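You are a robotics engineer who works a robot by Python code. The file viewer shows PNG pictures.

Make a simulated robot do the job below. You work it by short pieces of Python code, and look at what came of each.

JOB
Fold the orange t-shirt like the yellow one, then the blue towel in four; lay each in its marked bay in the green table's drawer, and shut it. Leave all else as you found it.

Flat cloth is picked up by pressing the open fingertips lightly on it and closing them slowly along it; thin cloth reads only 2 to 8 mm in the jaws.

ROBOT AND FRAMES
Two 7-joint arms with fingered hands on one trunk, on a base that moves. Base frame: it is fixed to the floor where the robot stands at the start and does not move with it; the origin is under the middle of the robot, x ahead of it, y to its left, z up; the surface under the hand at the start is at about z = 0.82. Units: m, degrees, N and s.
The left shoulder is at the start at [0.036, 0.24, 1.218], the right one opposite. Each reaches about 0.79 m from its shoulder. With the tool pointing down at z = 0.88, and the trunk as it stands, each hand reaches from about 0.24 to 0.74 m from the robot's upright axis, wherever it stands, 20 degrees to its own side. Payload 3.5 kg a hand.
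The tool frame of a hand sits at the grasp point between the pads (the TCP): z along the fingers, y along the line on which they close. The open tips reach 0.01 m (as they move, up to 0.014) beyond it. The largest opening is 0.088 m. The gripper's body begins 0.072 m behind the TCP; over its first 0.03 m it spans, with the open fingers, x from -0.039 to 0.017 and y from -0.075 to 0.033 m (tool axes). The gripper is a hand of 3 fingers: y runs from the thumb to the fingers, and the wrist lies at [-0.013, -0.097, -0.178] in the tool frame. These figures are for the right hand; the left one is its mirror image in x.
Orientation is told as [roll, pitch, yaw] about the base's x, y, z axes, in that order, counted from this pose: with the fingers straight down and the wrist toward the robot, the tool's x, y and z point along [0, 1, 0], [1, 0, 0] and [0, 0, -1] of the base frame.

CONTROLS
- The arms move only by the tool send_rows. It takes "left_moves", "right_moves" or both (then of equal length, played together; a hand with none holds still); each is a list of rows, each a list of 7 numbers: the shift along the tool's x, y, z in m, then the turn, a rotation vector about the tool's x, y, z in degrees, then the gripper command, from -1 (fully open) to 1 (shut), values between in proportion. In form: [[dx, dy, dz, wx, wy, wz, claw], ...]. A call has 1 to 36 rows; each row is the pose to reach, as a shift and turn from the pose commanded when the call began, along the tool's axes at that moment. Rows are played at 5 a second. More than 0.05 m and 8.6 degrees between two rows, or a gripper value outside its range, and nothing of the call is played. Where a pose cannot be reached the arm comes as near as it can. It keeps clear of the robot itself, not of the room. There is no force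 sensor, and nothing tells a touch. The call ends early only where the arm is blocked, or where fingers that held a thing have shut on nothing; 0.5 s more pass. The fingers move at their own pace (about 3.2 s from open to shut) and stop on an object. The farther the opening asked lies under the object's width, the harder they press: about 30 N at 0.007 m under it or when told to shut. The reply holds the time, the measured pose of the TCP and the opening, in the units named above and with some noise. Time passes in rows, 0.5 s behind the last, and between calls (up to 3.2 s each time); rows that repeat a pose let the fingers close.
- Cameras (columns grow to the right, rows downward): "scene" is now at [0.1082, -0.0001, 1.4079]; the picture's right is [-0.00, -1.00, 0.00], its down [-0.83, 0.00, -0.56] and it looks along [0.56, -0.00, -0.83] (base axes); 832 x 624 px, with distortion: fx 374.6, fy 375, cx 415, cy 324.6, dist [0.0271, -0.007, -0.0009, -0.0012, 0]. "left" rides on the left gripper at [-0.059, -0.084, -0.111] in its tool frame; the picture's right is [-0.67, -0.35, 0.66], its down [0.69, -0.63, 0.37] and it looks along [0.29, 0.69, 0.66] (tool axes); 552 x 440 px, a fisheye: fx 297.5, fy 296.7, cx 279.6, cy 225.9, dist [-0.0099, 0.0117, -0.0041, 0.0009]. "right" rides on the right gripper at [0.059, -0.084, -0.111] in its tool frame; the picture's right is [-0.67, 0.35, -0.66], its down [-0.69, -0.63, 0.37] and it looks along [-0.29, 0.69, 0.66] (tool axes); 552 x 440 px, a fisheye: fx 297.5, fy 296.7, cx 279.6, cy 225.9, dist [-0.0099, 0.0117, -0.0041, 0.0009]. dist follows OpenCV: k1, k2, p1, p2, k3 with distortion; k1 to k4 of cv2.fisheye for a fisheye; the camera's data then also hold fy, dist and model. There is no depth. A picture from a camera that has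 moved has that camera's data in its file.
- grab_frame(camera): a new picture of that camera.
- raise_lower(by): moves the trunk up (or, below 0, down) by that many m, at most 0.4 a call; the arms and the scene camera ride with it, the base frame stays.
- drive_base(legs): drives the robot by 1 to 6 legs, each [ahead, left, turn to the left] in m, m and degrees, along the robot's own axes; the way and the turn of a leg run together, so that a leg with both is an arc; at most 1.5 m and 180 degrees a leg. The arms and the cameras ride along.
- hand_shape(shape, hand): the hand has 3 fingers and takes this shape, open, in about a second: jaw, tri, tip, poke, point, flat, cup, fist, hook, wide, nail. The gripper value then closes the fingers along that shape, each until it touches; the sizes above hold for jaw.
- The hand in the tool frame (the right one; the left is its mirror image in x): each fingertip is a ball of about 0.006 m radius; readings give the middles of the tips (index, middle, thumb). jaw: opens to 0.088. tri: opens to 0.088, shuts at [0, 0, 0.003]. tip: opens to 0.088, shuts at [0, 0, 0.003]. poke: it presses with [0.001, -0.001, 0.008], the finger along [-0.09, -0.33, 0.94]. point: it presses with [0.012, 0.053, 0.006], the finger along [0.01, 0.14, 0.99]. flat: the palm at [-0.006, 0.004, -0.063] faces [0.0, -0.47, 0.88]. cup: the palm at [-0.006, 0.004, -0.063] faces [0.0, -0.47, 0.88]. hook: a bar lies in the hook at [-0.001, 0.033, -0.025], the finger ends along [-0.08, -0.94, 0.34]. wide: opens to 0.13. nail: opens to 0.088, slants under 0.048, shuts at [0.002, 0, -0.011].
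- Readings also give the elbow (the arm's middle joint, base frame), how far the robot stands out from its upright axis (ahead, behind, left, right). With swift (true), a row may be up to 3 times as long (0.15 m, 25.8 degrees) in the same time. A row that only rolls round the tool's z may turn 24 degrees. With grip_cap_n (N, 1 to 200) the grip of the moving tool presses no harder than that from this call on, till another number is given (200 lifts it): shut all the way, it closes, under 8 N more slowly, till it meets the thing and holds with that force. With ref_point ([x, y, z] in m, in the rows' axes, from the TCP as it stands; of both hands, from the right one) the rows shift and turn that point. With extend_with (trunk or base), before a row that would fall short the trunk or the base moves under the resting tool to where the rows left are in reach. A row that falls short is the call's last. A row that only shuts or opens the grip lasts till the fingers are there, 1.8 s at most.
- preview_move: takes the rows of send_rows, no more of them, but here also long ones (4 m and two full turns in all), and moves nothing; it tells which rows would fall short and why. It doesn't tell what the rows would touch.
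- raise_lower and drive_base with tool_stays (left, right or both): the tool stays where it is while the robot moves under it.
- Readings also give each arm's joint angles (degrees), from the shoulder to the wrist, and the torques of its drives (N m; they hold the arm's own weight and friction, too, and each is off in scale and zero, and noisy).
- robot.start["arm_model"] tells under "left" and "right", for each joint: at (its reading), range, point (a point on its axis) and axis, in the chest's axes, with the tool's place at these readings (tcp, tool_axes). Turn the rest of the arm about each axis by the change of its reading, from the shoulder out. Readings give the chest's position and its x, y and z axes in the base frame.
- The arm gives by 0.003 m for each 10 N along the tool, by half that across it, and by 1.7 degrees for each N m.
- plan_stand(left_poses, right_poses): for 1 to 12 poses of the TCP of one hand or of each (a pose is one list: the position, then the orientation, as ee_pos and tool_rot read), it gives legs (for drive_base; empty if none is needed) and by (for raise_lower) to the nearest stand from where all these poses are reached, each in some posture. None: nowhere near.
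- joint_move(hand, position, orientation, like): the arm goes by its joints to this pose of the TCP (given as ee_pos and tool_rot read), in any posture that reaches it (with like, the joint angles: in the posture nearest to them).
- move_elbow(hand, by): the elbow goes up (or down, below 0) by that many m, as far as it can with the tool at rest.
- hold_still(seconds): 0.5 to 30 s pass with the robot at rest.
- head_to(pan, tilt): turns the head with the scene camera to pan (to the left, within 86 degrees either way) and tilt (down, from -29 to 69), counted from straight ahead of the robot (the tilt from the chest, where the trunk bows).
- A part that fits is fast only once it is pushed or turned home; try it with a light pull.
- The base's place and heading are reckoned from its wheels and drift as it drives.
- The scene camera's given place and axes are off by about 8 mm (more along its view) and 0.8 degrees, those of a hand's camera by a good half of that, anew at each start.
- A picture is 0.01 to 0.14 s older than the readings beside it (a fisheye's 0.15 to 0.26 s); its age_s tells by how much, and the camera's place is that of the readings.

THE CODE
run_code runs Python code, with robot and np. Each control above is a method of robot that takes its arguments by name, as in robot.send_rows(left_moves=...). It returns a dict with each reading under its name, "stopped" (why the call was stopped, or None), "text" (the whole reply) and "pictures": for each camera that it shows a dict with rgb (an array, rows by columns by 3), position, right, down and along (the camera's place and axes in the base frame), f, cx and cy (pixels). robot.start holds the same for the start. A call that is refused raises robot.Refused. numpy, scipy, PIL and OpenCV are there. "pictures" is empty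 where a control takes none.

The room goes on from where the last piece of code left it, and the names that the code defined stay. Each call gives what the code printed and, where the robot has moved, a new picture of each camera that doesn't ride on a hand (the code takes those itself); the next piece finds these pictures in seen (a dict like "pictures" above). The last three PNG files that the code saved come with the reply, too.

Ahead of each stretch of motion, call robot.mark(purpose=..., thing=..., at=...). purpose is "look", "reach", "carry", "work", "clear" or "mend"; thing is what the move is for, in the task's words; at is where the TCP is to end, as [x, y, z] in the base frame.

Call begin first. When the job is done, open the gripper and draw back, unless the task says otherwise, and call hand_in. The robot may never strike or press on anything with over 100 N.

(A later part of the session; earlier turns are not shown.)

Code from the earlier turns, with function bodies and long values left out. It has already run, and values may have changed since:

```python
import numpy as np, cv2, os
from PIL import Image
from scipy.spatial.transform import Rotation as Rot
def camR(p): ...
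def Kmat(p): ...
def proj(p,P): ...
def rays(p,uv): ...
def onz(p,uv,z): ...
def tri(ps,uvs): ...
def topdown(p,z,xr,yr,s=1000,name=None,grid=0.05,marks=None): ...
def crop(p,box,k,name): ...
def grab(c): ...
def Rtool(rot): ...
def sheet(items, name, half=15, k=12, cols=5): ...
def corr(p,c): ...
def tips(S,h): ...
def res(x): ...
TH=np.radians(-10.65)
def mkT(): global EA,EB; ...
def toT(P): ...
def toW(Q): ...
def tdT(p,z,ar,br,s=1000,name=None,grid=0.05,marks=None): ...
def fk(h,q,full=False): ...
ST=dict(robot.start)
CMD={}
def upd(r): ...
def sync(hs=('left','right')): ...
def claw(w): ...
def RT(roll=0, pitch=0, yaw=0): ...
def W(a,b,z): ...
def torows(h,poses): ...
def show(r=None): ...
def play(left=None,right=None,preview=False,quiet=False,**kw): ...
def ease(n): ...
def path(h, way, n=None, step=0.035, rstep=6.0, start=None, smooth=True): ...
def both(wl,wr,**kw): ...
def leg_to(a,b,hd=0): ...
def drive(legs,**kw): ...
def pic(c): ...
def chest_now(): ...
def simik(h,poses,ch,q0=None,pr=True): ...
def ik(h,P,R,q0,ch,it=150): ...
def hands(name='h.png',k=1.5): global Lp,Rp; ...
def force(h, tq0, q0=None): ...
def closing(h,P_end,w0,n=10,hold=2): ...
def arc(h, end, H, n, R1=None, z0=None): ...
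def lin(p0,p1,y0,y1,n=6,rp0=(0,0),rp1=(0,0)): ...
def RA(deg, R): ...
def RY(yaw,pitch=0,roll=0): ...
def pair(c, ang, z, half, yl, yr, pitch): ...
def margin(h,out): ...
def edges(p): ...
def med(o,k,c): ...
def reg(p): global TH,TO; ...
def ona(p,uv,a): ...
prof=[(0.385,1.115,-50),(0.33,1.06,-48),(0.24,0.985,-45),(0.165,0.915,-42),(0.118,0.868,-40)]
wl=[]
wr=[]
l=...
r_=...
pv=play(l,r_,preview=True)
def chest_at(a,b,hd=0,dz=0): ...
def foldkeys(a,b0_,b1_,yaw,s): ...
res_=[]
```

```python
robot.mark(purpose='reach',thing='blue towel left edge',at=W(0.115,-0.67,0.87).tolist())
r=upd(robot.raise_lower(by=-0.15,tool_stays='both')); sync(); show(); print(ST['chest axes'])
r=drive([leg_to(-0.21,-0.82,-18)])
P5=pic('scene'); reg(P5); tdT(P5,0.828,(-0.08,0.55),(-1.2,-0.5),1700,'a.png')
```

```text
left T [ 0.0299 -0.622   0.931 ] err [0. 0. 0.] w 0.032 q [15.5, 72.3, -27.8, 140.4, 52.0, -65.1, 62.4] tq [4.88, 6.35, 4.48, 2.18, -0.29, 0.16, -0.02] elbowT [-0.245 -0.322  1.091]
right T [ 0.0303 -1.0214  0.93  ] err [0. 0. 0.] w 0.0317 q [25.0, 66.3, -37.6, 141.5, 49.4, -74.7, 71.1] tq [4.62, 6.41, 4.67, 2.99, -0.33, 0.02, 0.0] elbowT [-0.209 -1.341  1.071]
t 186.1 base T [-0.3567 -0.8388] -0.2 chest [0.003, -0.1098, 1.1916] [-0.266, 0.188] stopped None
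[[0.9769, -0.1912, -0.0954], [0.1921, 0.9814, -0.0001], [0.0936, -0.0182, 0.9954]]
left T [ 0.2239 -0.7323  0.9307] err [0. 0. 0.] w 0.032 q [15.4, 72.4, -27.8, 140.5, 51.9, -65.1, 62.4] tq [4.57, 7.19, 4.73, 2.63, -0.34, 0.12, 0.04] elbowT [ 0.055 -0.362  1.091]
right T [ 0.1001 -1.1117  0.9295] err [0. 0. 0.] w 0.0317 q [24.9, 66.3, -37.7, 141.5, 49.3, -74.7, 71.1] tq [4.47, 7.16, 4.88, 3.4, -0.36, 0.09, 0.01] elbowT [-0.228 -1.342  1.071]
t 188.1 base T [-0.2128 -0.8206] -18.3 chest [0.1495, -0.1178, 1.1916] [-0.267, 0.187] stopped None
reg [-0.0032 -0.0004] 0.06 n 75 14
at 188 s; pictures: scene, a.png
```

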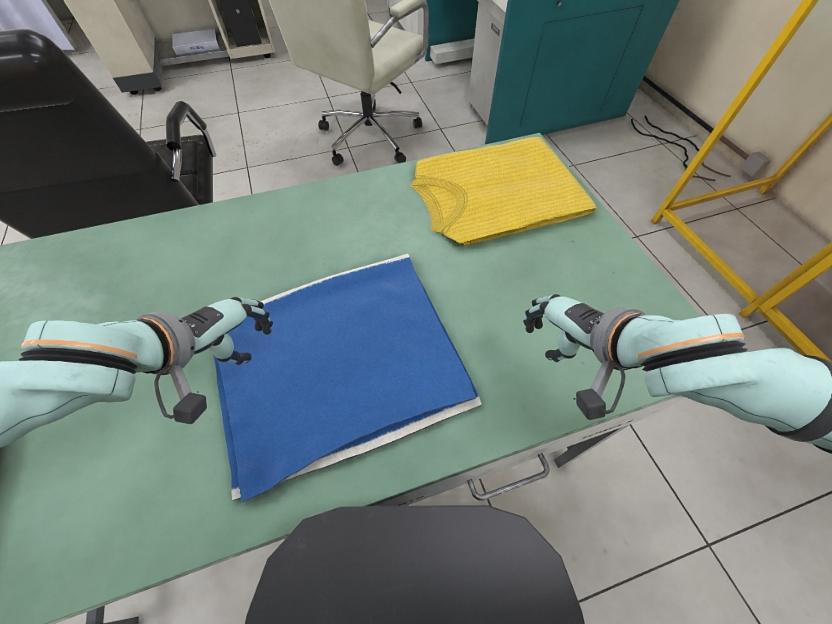

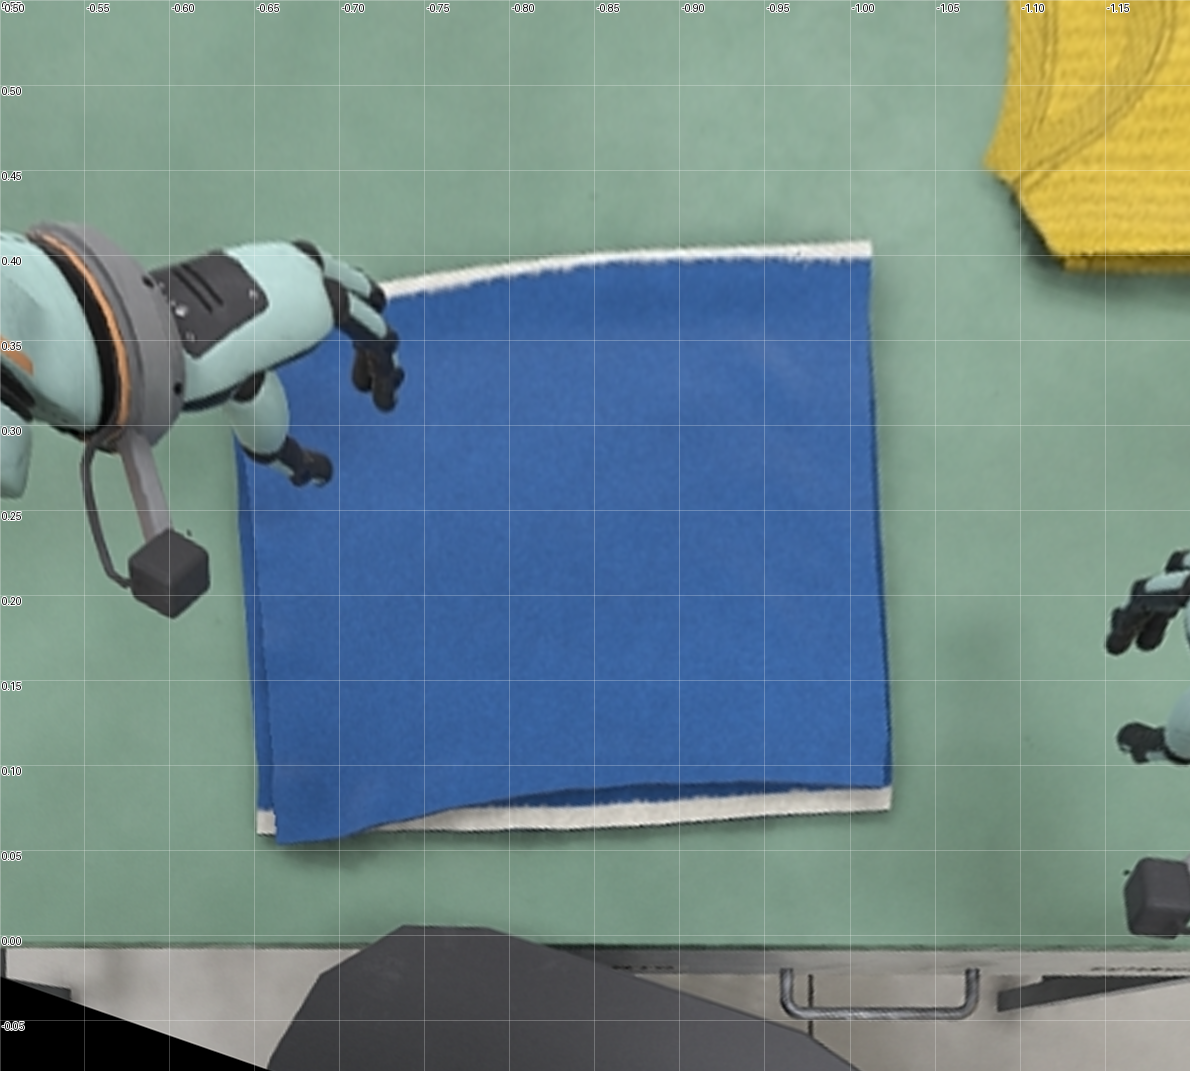

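```python
gl=(0.318,-0.654); gr=(0.108,-0.668)
l,r_=both([(W(0.305,-0.665,0.905),RY(-75,-8),claw(0.044)),(W(*gl,0.868),RY(-86,-8)),(W(*gl,0.852),)],[(W(0.11,-0.8,0.91),RY(65,0),claw(0.044)),(W(gr[0],gr[1]-0.015,0.878),RY(85,8)),(W(*gr,0.852),)],step=0.03)
pv=play(l,r_,preview=True)
if 'every row' in pv['text']:
    r=play(l,r_); hands()
    tdT(Lp,0.824,(0.2,0.45),(-0.8,-0.55),2500,'b.png',marks=[toT(t)[0] for t in tips(ST,'left')])
    tdT(Rp,0.824,(-0.02,0.25),(-0.8,-0.55),2500,'c.png',marks=[toT(t)[0] for t in tips(ST,'right')])
```

```text
every row is in reach
left T [ 0.3182 -0.6528  0.8516] err [ 0.0005  0.0012 -0.0004] w 0.043 q [25.8, 71.0, -35.7, 92.5, 129.3, -58.5, -51.3] tq [7.5, 9.47, 5.72, 1.88, 0.24, 0.15, 0.03] elbowT [ 0.089 -0.381  1.096]
right T [ 0.1076 -0.6684  0.8525] err [-0.0005 -0.0003  0.0005] w 0.0428 q [75.6, -7.2, -80.8, 78.7, 85.1, -66.8, 15.1] tq [7.59, 0.07, 5.79, 2.74, 0.01, 0.16, 0.0] elbowT [ 0.047 -1.02   1.076]
t 192.3 base T [-0.2098 -0.8197] -18.4 chest [0.151, -0.1157, 1.1922] [-0.267, 0.187] stopped None
at 192 s; pictures: scene, h.png, b.png, c.png
```

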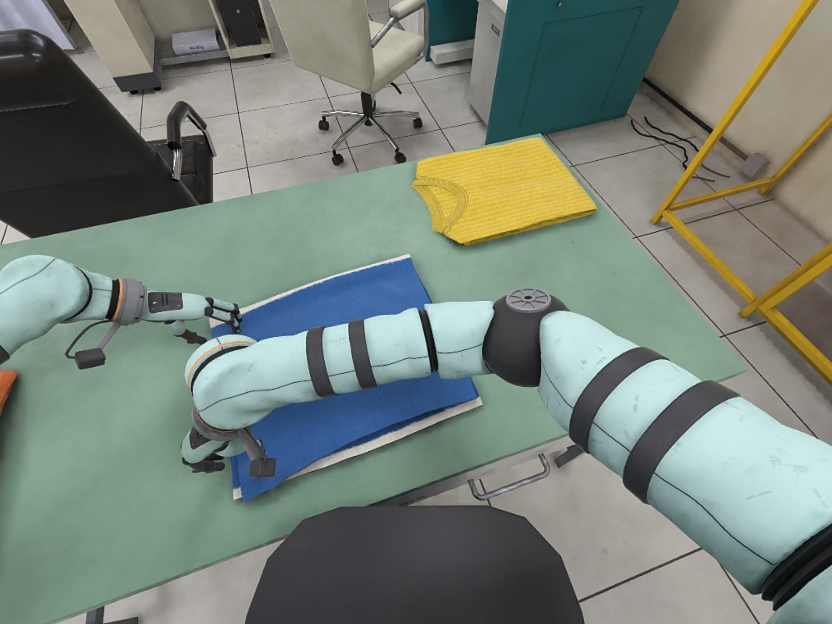

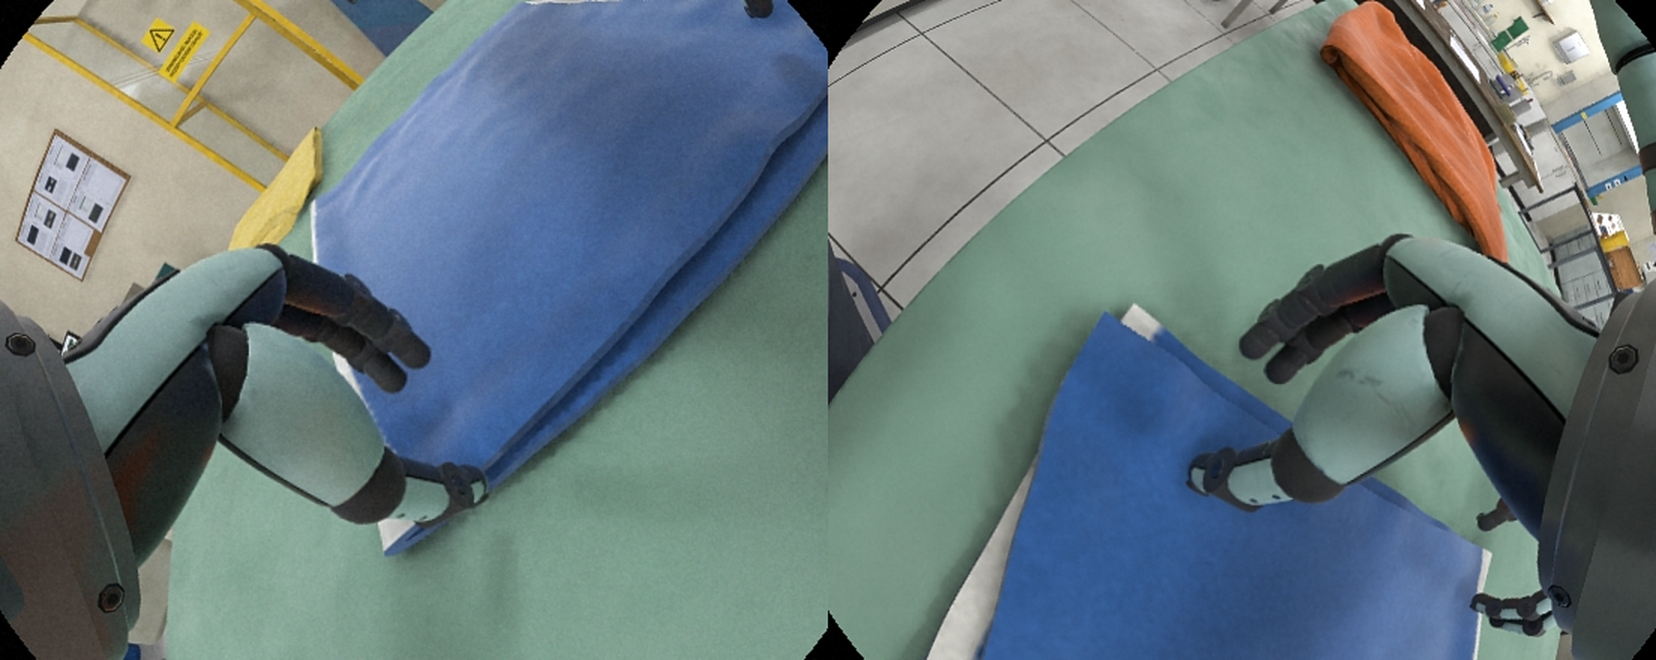

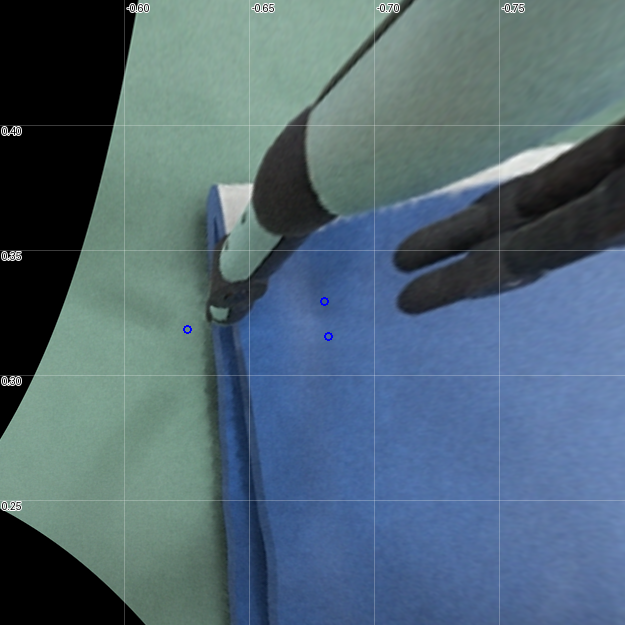

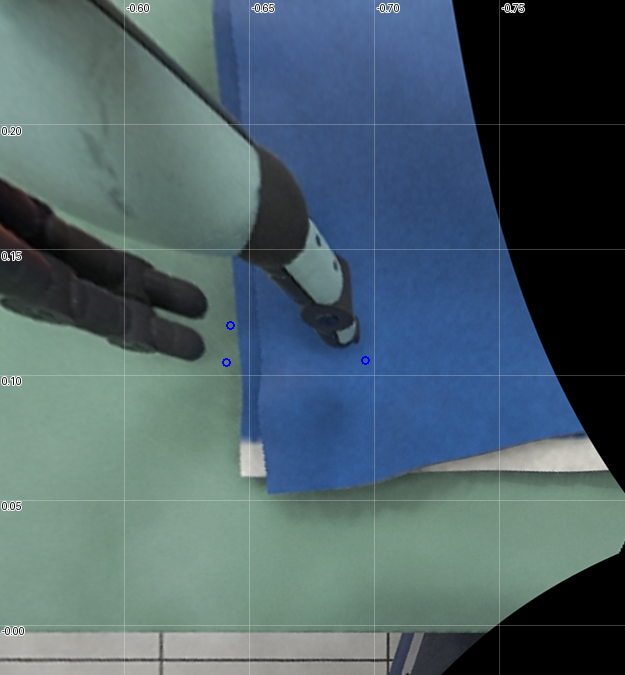

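```python
gl=(0.318,-0.655); gr=(0.108,-0.664)
l,r_=both([(W(*gl,0.84),),(W(*gl,0.829),)],[(W(*gr,0.84),RY(89,8),claw(0.047)),(W(*gr,0.829),)],step=0.006)
r=play(l,r_); hands('h1.png')
if all(0.0005<ST[h+'_ee_pos'][2]-CMD[h][0][2]<0.008 for h in CMD):
    robot.mark(purpose='work',thing='blue towel left edge',at=W(gr[0],gr[1]-0.012,0.832).tolist())
    l=path('left',[(W(gl[0]+0.001,gl[1]-0.013,0.828),RY(-86,-16),1.0)],n=11); r_=path('right',[(W(gr[0],gr[1]-0.014,0.828),RY(89,14),1.0)],n=11)
    r=play(l+l[-1:],r_+r_[-1:]); hands('h2.png')
```

```text
left T [ 0.3183 -0.6539  0.8331] err [0.0006 0.0011 0.0041] w 0.0439 q [25.6, 68.7, -36.3, 90.0, 128.2, -58.2, -53.2] tq [3.5, 6.66, 2.11, 0.52, -0.44, -0.39, -0.1] elbowT [ 0.09  -0.386  1.083]
right T [ 0.1077 -0.6633  0.8339] err [-0.0002  0.0007  0.0049] w 0.0455 q [79.5, -8.7, -86.5, 73.5, 91.0, -58.0, 6.1] tq [5.74, 1.48, 1.18, 1.09, -0.17, -0.83, -0.1] elbowT [ 0.051 -1.009  1.089]
t 193.7 base T [-0.2098 -0.8197] -18.4 chest [0.1491, -0.1164, 1.1909] [-0.267, 0.187] stopped None
left T [ 0.3186 -0.6667  0.8314] err [-0.0002  0.0013  0.0034] w 0.0069 q [21.8, 64.2, -31.1, 86.5, 135.7, -59.4, -61.8] tq [4.91, 7.15, 2.67, 0.7, -0.64, -0.28, -0.12] elbowT [ 0.079 -0.391  1.059]
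right T [ 0.1067 -0.6765  0.8317] err [-0.001   0.0017  0.0037] w 0.0099 q [82.5, -9.8, -87.9, 72.7, 93.8, -63.4, 9.5] tq [5.96, 2.23, 1.88, 0.3, -0.26, -0.75, -0.12] elbowT [ 0.055 -1.001  1.1  ]
t 196.6 base T [-0.2099 -0.8197] -18.4 chest [0.149, -0.1152, 1.1908] [-0.267, 0.187] stopped None
at 197 s; pictures: scene, h1.png, h2.png
```

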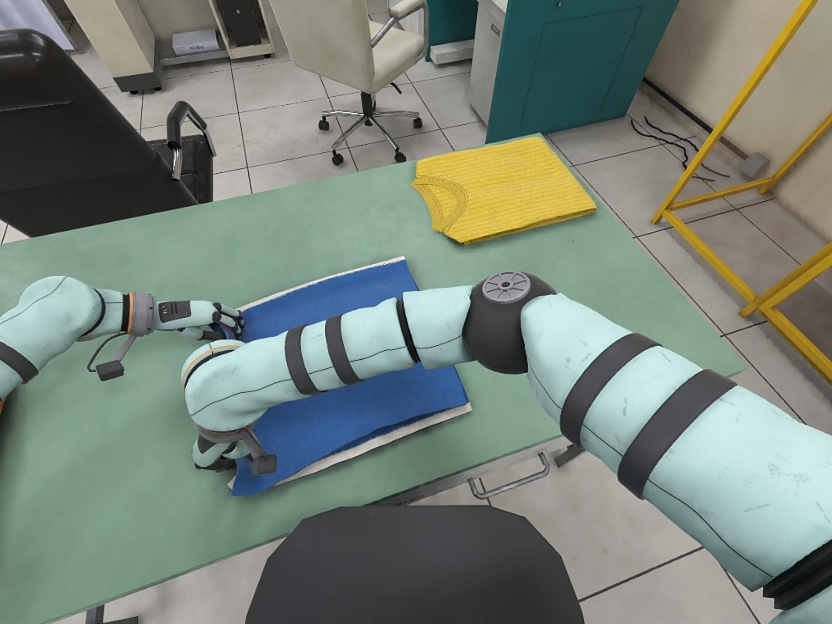

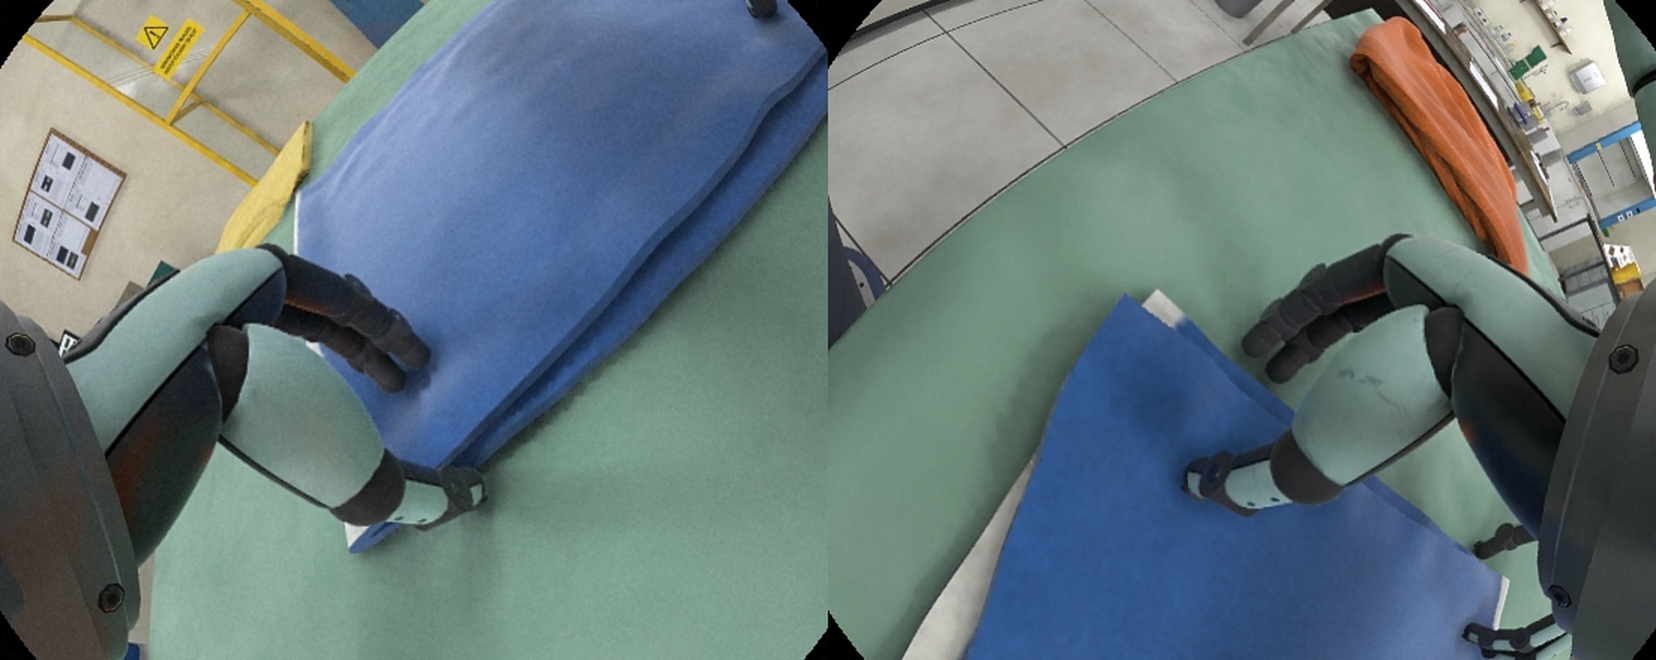

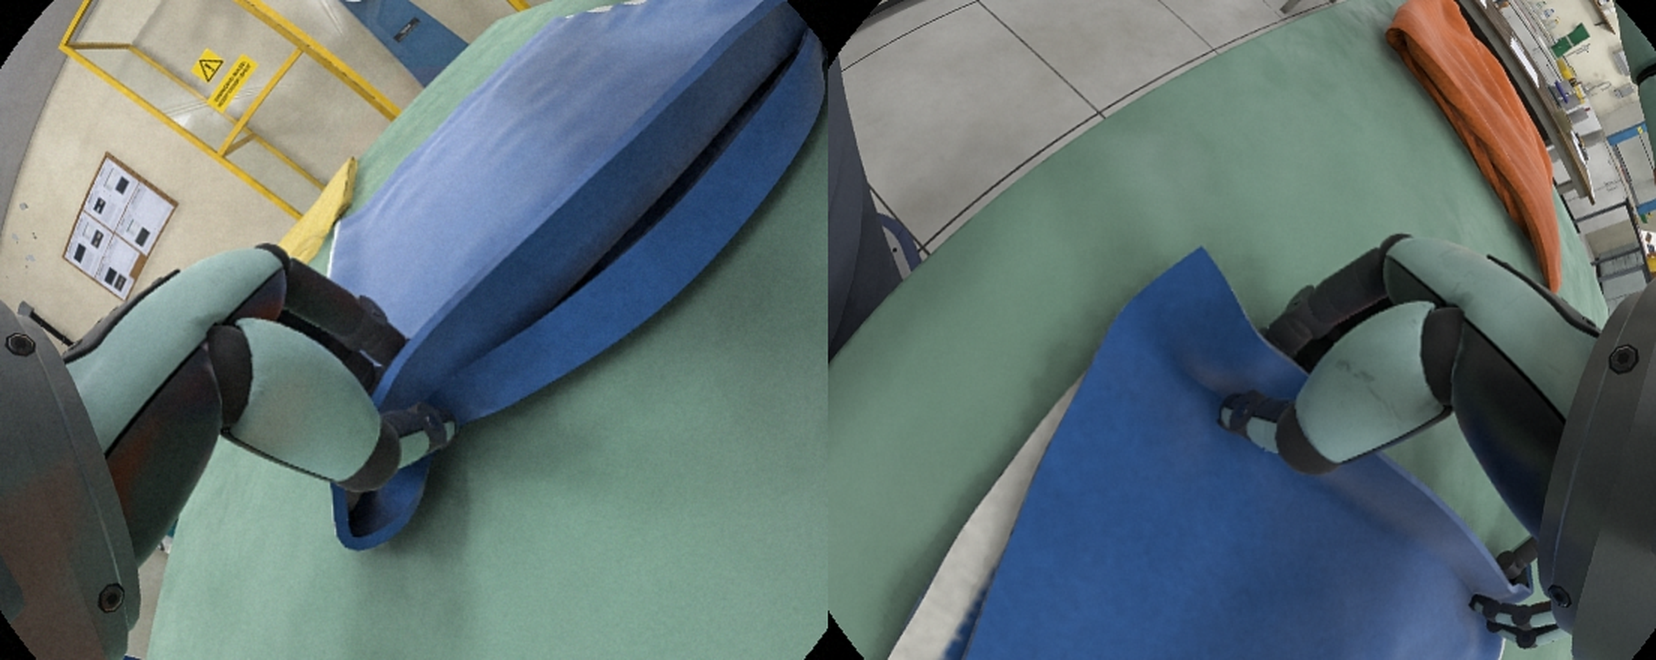

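```python
import inspect
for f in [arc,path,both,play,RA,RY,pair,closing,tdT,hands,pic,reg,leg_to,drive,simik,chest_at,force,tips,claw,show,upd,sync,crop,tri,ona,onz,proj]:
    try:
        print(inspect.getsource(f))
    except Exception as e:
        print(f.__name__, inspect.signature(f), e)
show()
p=pic('scene')
tdT(p,0.825,(-0.1,0.75),(-0.3,-1.5),900,'td.png')
from PIL import Image
Image.fromarray(p['rgb']).save('sc.png')
```

```text
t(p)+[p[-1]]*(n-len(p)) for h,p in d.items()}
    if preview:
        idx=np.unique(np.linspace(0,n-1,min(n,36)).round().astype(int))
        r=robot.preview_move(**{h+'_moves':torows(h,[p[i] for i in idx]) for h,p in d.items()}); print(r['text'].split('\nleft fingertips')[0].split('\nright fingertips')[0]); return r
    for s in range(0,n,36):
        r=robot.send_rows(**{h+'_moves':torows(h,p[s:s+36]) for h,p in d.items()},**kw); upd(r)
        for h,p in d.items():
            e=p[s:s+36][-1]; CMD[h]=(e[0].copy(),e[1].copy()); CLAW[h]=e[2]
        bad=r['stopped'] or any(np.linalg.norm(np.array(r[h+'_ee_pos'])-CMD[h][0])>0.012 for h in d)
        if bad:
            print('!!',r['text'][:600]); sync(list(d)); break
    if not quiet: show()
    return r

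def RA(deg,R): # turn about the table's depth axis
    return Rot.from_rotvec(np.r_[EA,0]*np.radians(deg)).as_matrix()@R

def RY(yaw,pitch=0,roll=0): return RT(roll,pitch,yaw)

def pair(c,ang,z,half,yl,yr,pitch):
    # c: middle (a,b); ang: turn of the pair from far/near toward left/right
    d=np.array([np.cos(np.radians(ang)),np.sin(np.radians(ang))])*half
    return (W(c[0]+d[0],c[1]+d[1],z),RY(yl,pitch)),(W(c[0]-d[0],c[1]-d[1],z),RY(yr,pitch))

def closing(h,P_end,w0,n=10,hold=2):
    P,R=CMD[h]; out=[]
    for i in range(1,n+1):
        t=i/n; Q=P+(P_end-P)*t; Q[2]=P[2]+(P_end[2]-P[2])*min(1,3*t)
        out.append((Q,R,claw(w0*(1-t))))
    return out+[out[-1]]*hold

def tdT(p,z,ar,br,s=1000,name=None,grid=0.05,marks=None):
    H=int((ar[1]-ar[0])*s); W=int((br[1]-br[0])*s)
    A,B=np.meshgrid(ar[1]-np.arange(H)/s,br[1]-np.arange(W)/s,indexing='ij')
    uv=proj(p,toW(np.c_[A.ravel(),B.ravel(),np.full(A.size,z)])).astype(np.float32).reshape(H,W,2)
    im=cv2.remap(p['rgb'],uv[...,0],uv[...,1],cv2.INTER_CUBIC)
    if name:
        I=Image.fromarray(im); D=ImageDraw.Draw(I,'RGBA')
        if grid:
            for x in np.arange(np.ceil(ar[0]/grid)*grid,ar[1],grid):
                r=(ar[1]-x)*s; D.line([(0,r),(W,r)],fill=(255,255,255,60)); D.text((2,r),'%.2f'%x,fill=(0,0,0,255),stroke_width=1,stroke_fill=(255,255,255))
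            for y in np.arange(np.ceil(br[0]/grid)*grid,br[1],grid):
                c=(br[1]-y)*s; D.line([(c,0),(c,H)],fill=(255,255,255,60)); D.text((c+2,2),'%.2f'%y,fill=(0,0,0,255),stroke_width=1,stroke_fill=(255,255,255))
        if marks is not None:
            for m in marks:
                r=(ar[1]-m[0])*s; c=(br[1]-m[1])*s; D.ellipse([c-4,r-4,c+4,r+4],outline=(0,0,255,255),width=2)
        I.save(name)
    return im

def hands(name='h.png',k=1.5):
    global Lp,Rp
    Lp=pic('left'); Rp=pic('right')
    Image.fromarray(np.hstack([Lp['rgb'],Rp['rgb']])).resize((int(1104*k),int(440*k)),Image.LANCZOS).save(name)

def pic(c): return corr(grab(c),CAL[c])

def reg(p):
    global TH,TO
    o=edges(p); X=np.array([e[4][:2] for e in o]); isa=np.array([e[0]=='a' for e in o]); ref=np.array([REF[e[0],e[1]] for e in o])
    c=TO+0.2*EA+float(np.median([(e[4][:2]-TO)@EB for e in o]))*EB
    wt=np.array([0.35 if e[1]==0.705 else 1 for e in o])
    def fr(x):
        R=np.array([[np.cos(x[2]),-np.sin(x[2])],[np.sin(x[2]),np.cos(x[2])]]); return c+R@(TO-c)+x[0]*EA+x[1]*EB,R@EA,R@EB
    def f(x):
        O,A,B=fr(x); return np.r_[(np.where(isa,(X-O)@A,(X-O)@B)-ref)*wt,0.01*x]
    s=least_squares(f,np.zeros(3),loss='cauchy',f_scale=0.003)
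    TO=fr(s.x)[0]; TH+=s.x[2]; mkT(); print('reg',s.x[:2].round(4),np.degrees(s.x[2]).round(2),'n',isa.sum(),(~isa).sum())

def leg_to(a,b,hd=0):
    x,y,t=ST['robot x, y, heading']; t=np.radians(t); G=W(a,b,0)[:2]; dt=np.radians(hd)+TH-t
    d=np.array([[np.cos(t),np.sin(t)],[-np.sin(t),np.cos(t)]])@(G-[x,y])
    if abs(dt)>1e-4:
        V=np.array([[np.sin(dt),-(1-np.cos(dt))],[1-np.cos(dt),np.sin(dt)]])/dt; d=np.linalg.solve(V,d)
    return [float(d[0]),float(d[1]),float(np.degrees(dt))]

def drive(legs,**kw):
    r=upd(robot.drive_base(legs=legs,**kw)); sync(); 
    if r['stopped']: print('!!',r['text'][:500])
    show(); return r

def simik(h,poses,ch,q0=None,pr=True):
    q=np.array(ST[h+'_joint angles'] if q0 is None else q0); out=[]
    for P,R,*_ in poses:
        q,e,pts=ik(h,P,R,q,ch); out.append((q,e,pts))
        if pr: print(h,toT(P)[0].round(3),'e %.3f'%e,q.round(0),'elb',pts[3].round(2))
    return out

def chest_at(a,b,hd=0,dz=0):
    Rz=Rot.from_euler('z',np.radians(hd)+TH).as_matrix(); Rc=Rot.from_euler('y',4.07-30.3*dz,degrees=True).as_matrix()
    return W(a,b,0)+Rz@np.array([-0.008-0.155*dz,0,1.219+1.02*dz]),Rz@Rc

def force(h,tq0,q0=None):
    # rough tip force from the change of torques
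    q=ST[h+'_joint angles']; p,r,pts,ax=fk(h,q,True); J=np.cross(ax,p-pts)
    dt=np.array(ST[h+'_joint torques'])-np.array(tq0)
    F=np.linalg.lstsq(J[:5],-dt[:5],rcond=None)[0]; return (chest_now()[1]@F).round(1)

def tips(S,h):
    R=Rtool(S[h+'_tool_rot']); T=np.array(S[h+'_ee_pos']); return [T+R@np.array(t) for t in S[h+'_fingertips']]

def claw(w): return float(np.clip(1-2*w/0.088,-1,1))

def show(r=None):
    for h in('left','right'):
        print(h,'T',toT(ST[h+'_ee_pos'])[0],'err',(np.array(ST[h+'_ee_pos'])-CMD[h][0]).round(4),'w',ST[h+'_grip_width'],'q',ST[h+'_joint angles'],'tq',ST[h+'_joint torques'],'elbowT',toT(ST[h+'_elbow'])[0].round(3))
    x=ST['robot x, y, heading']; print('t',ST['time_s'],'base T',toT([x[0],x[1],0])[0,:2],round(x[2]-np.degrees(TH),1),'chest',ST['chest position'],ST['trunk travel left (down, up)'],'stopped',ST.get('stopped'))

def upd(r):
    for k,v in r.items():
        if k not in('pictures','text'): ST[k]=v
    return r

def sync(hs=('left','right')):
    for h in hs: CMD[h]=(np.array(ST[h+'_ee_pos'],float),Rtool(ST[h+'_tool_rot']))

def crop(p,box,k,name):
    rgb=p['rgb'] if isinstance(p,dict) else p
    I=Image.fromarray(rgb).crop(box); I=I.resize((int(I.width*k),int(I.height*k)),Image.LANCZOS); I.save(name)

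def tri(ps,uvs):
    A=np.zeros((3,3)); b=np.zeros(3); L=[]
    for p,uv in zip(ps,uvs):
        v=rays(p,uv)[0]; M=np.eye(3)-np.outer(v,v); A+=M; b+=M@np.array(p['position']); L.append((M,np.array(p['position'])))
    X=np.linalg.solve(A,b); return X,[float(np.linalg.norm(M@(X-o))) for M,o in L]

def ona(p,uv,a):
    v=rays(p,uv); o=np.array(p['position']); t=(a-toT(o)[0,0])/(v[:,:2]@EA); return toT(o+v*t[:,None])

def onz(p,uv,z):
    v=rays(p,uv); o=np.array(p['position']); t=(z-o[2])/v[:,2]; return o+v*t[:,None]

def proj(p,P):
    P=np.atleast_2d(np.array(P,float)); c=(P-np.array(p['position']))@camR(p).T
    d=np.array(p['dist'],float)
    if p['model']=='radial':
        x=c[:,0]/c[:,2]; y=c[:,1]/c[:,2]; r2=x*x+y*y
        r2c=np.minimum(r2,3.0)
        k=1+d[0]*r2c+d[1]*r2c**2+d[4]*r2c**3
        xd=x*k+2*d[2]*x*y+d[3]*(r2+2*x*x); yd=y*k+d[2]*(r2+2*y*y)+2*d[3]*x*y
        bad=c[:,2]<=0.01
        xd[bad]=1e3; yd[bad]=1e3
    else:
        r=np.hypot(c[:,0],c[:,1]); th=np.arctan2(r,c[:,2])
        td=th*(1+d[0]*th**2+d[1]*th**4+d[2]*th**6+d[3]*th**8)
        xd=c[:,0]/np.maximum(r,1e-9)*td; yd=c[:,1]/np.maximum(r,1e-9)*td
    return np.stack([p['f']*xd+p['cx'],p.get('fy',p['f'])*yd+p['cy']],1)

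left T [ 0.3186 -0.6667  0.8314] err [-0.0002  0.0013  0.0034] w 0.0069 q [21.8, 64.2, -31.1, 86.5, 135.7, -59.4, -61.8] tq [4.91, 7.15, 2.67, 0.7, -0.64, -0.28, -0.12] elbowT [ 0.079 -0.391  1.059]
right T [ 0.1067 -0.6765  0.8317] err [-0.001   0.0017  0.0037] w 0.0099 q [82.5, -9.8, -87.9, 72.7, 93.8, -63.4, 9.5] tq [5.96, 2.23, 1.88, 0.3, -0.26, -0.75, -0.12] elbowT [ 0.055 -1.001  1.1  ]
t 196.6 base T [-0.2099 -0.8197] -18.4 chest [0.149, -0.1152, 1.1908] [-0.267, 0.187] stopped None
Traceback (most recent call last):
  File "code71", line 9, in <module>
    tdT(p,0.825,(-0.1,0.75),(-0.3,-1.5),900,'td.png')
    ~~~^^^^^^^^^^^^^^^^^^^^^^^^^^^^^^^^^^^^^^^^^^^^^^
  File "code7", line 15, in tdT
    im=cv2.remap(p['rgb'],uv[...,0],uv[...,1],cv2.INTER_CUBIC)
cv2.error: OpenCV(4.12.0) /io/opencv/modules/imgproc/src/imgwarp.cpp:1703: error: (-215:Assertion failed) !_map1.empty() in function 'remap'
at 197 s; pictures: none, as the robot has not moved
```

```python
p=pic('scene')
tdT(p,0.825,(-0.1,0.75),(-1.5,-0.3),900,'td.png')
Image.fromarray(p['rgb']).save('sc.png')
hands('h.png')
```

```text
at 197 s; pictures: td.png, sc.png, h.png
```

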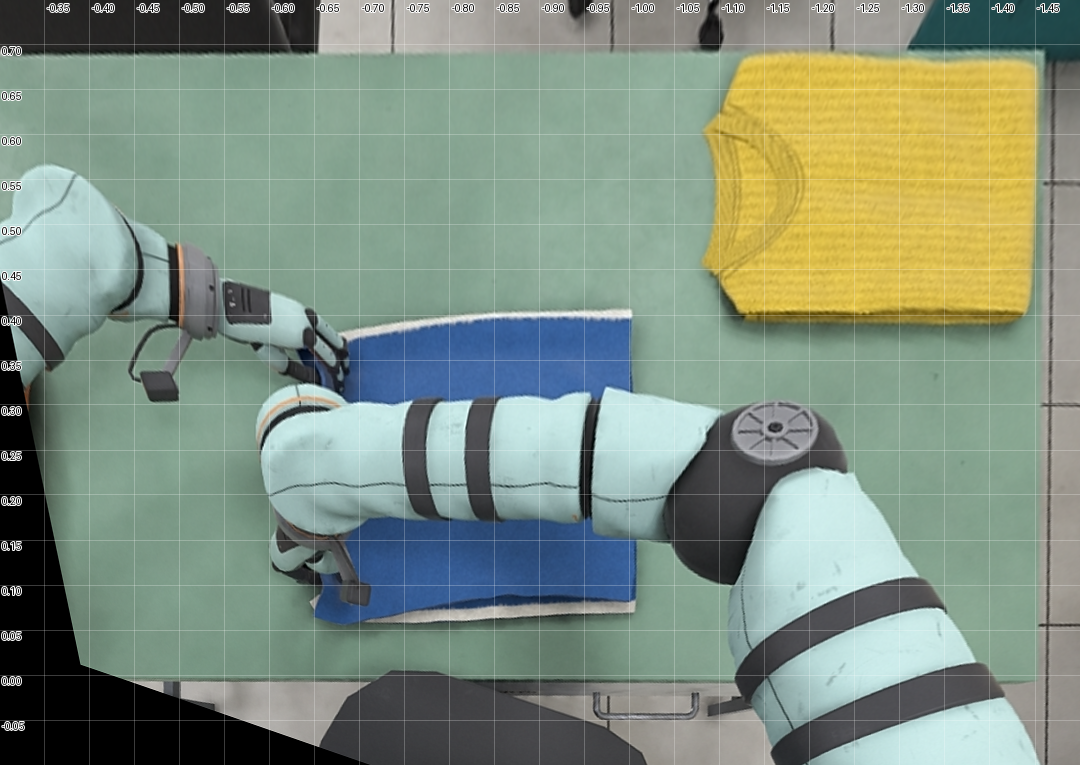

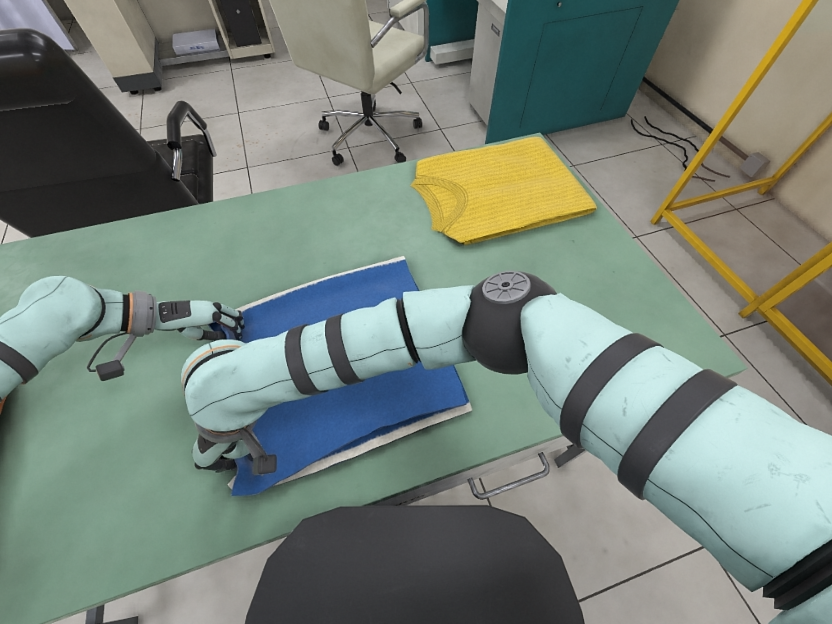

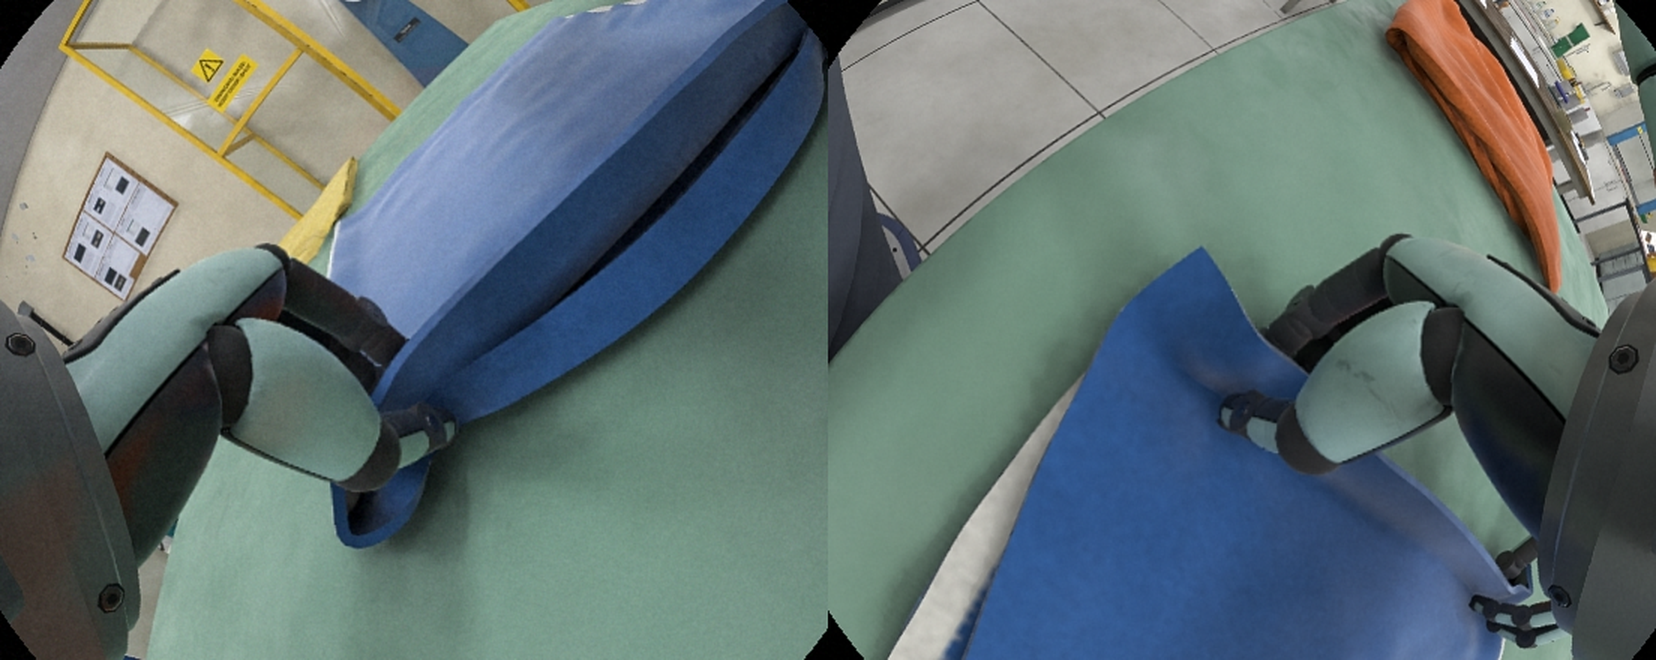

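```python
RL1=RA(22,RY(-85,0)); RR1=RA(22,RY(87,0))
print(RL1[:,2]@np.r_[EB,0], RR1[:,2]@np.r_[EB,0])
aL=arc('left',(0.334,-0.952,0.872),0.132,16,RL1); aR=arc('right',(0.120,-0.955,0.872),0.132,16,RR1)
for x,y in zip(aL,aR): print(toT(x[0])[0].round(3),toT(y[0])[0].round(3))
pv=play(aL,aR,preview=True)
if 'every row' in pv['text']:
    robot.mark(purpose='work',thing='blue towel (second fold)',at=list(map(float,aR[-1][0])))
    play(aL,aR)
    p=pic('scene'); tdT(p,0.83,(-0.1,0.55),(-1.25,-0.55),1400,'td.png'); hands('h.png')
```

```text
0.37460659341591196 0.3746065934159119
[ 0.319 -0.669  0.841] [ 0.108 -0.679  0.841]
[ 0.319 -0.672  0.858] [ 0.108 -0.682  0.858]
[ 0.32  -0.678  0.877] [ 0.108 -0.688  0.877]
[ 0.32  -0.69   0.898] [ 0.109 -0.699  0.898]
[ 0.321 -0.707  0.918] [ 0.11  -0.716  0.918]
[ 0.322 -0.73   0.936] [ 0.111 -0.739  0.936]
[ 0.324 -0.758  0.95 ] [ 0.112 -0.766  0.95 ]
[ 0.325 -0.789  0.958] [ 0.113 -0.796  0.958]
[ 0.327 -0.822  0.96 ] [ 0.115 -0.828  0.96 ]
[ 0.329 -0.854  0.955] [ 0.116 -0.859  0.955]
[ 0.33  -0.882  0.945] [ 0.117 -0.887  0.945]
[ 0.332 -0.906  0.931] [ 0.118 -0.91   0.931]
[ 0.333 -0.924  0.915] [ 0.119 -0.928  0.915]
[ 0.333 -0.937  0.899] [ 0.119 -0.941  0.899]
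[ 0.334 -0.946  0.884] [ 0.12  -0.95   0.884]
[ 0.334 -0.952  0.872] [ 0.12  -0.955  0.872]
every row is in reach
left T [ 0.3334 -0.9529  0.8715] err [-0.0008 -0.0008 -0.0005] w 0.0016 q [75.4, 25.1, -68.2, 62.2, 100.6, -80.8, 5.5] tq [14.43, 3.6, 5.12, 1.15, -0.35, 0.07, -0.07] elbowT [ 0.207 -0.673  1.117]
right T [ 0.1195 -0.9571  0.8721] err [-0.0009 -0.002   0.0001] w 0.0046 q [47.5, 47.0, -60.9, 104.2, 126.8, -56.5, -51.4] tq [7.91, 5.02, 5.18, 3.47, 0.51, -0.04, 0.01] elbowT [-0.097 -1.291  1.047]
t 200.4 base T [-0.2098 -0.8197] -18.4 chest [0.1503, -0.1194, 1.1926] [-0.267, 0.187] stopped None
at 201 s; pictures: scene, td.png, h.png
```

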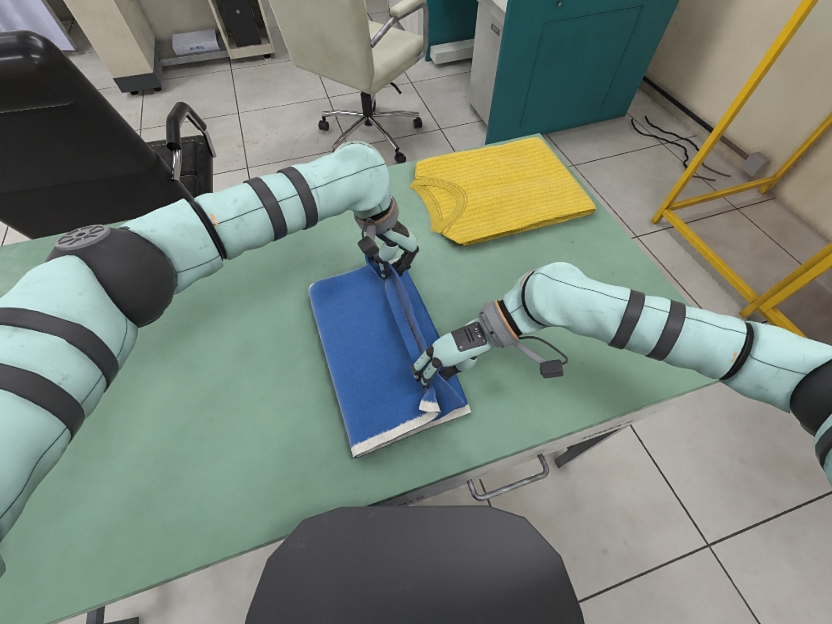

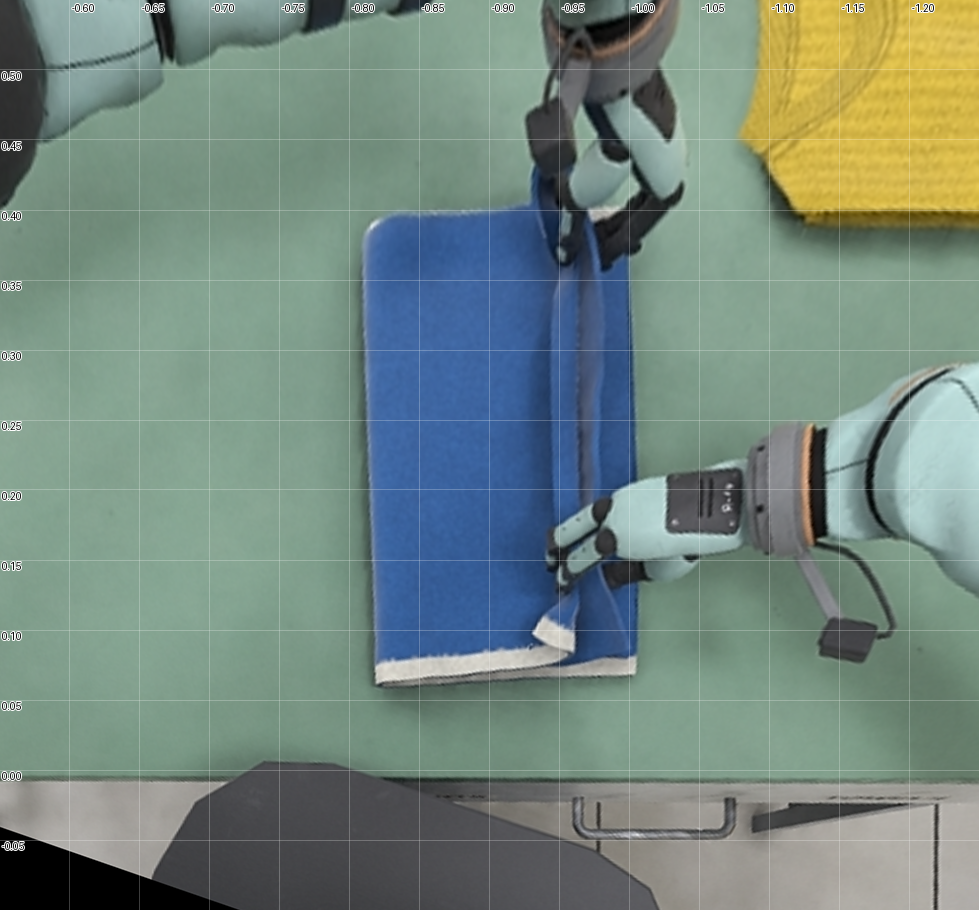

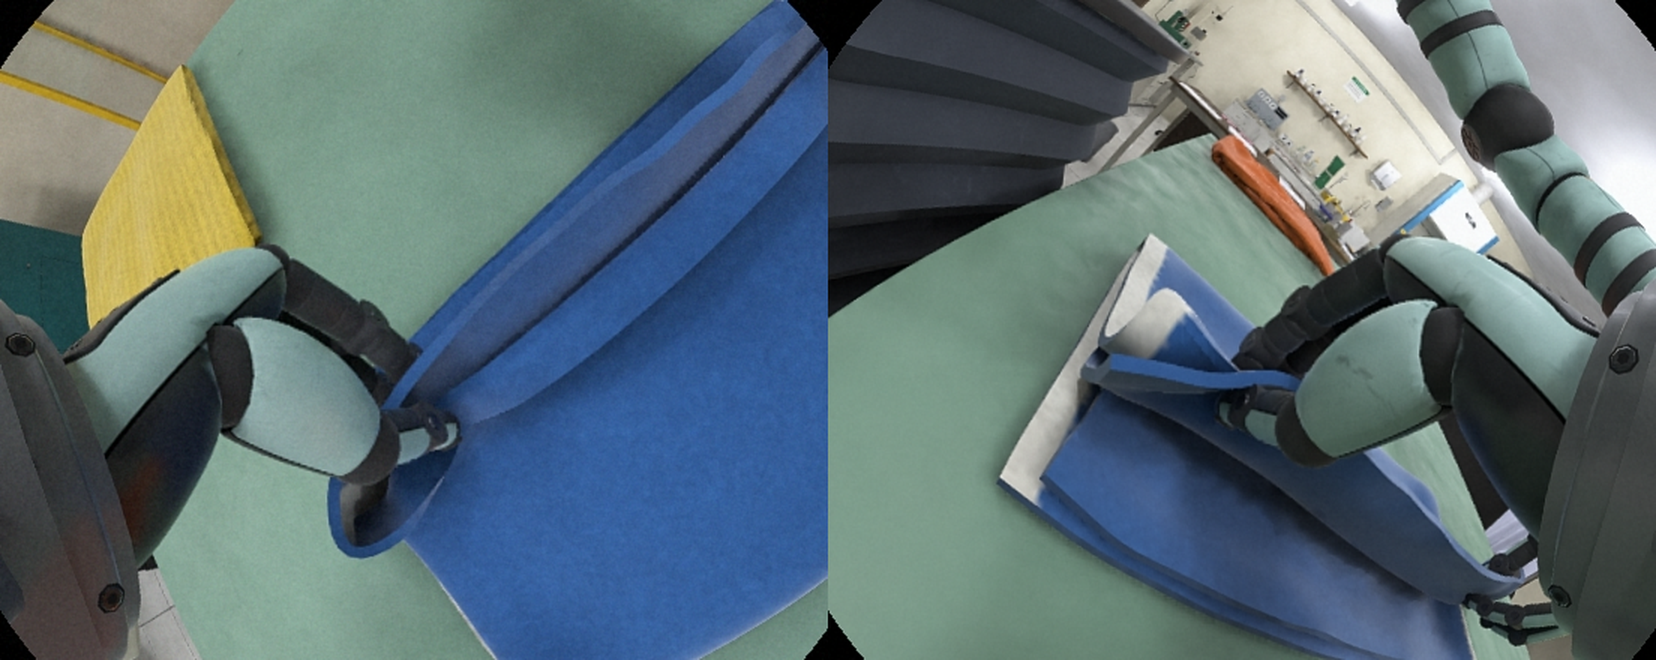

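```python
RL2=RA(27,RY(-87,0)); RR2=RA(27,RY(88,0))
l,r=both([(W(0.332,-0.974,0.853),RL2)],[(W(0.117,-0.977,0.853),RR2)],step=0.008)
pv=play(l,r,preview=True)
if 'every row' in pv['text']:
    play(l,r)
    p=pic('scene'); tdT(p,0.835,(-0.1,0.55),(-1.25,-0.55),1400,'td.png'); hands('h.png')
```

```text
every row is in reach
left T [ 0.3313 -0.9754  0.8528] err [-0.0009 -0.0013 -0.0002] w 0.0016 q [77.9, 14.7, -69.4, 46.7, 101.5, -83.6, 0.2] tq [14.15, 3.91, 3.9, 1.24, -0.36, 0.11, -0.02] elbowT [ 0.19  -0.726  1.114]
right T [ 0.117  -0.9791  0.8535] err [-0.0004 -0.002   0.0005] w 0.0046 q [41.4, 46.5, -56.5, 98.3, 136.0, -62.2, -62.7] tq [7.58, 4.8, 4.53, 4.07, 0.32, -0.06, 0.1] elbowT [-0.119 -1.289  1.027]
t 201.9 base T [-0.2098 -0.8197] -18.4 chest [0.1498, -0.1196, 1.1926] [-0.267, 0.187] stopped None
at 202 s; pictures: scene, td.png, h.png
```

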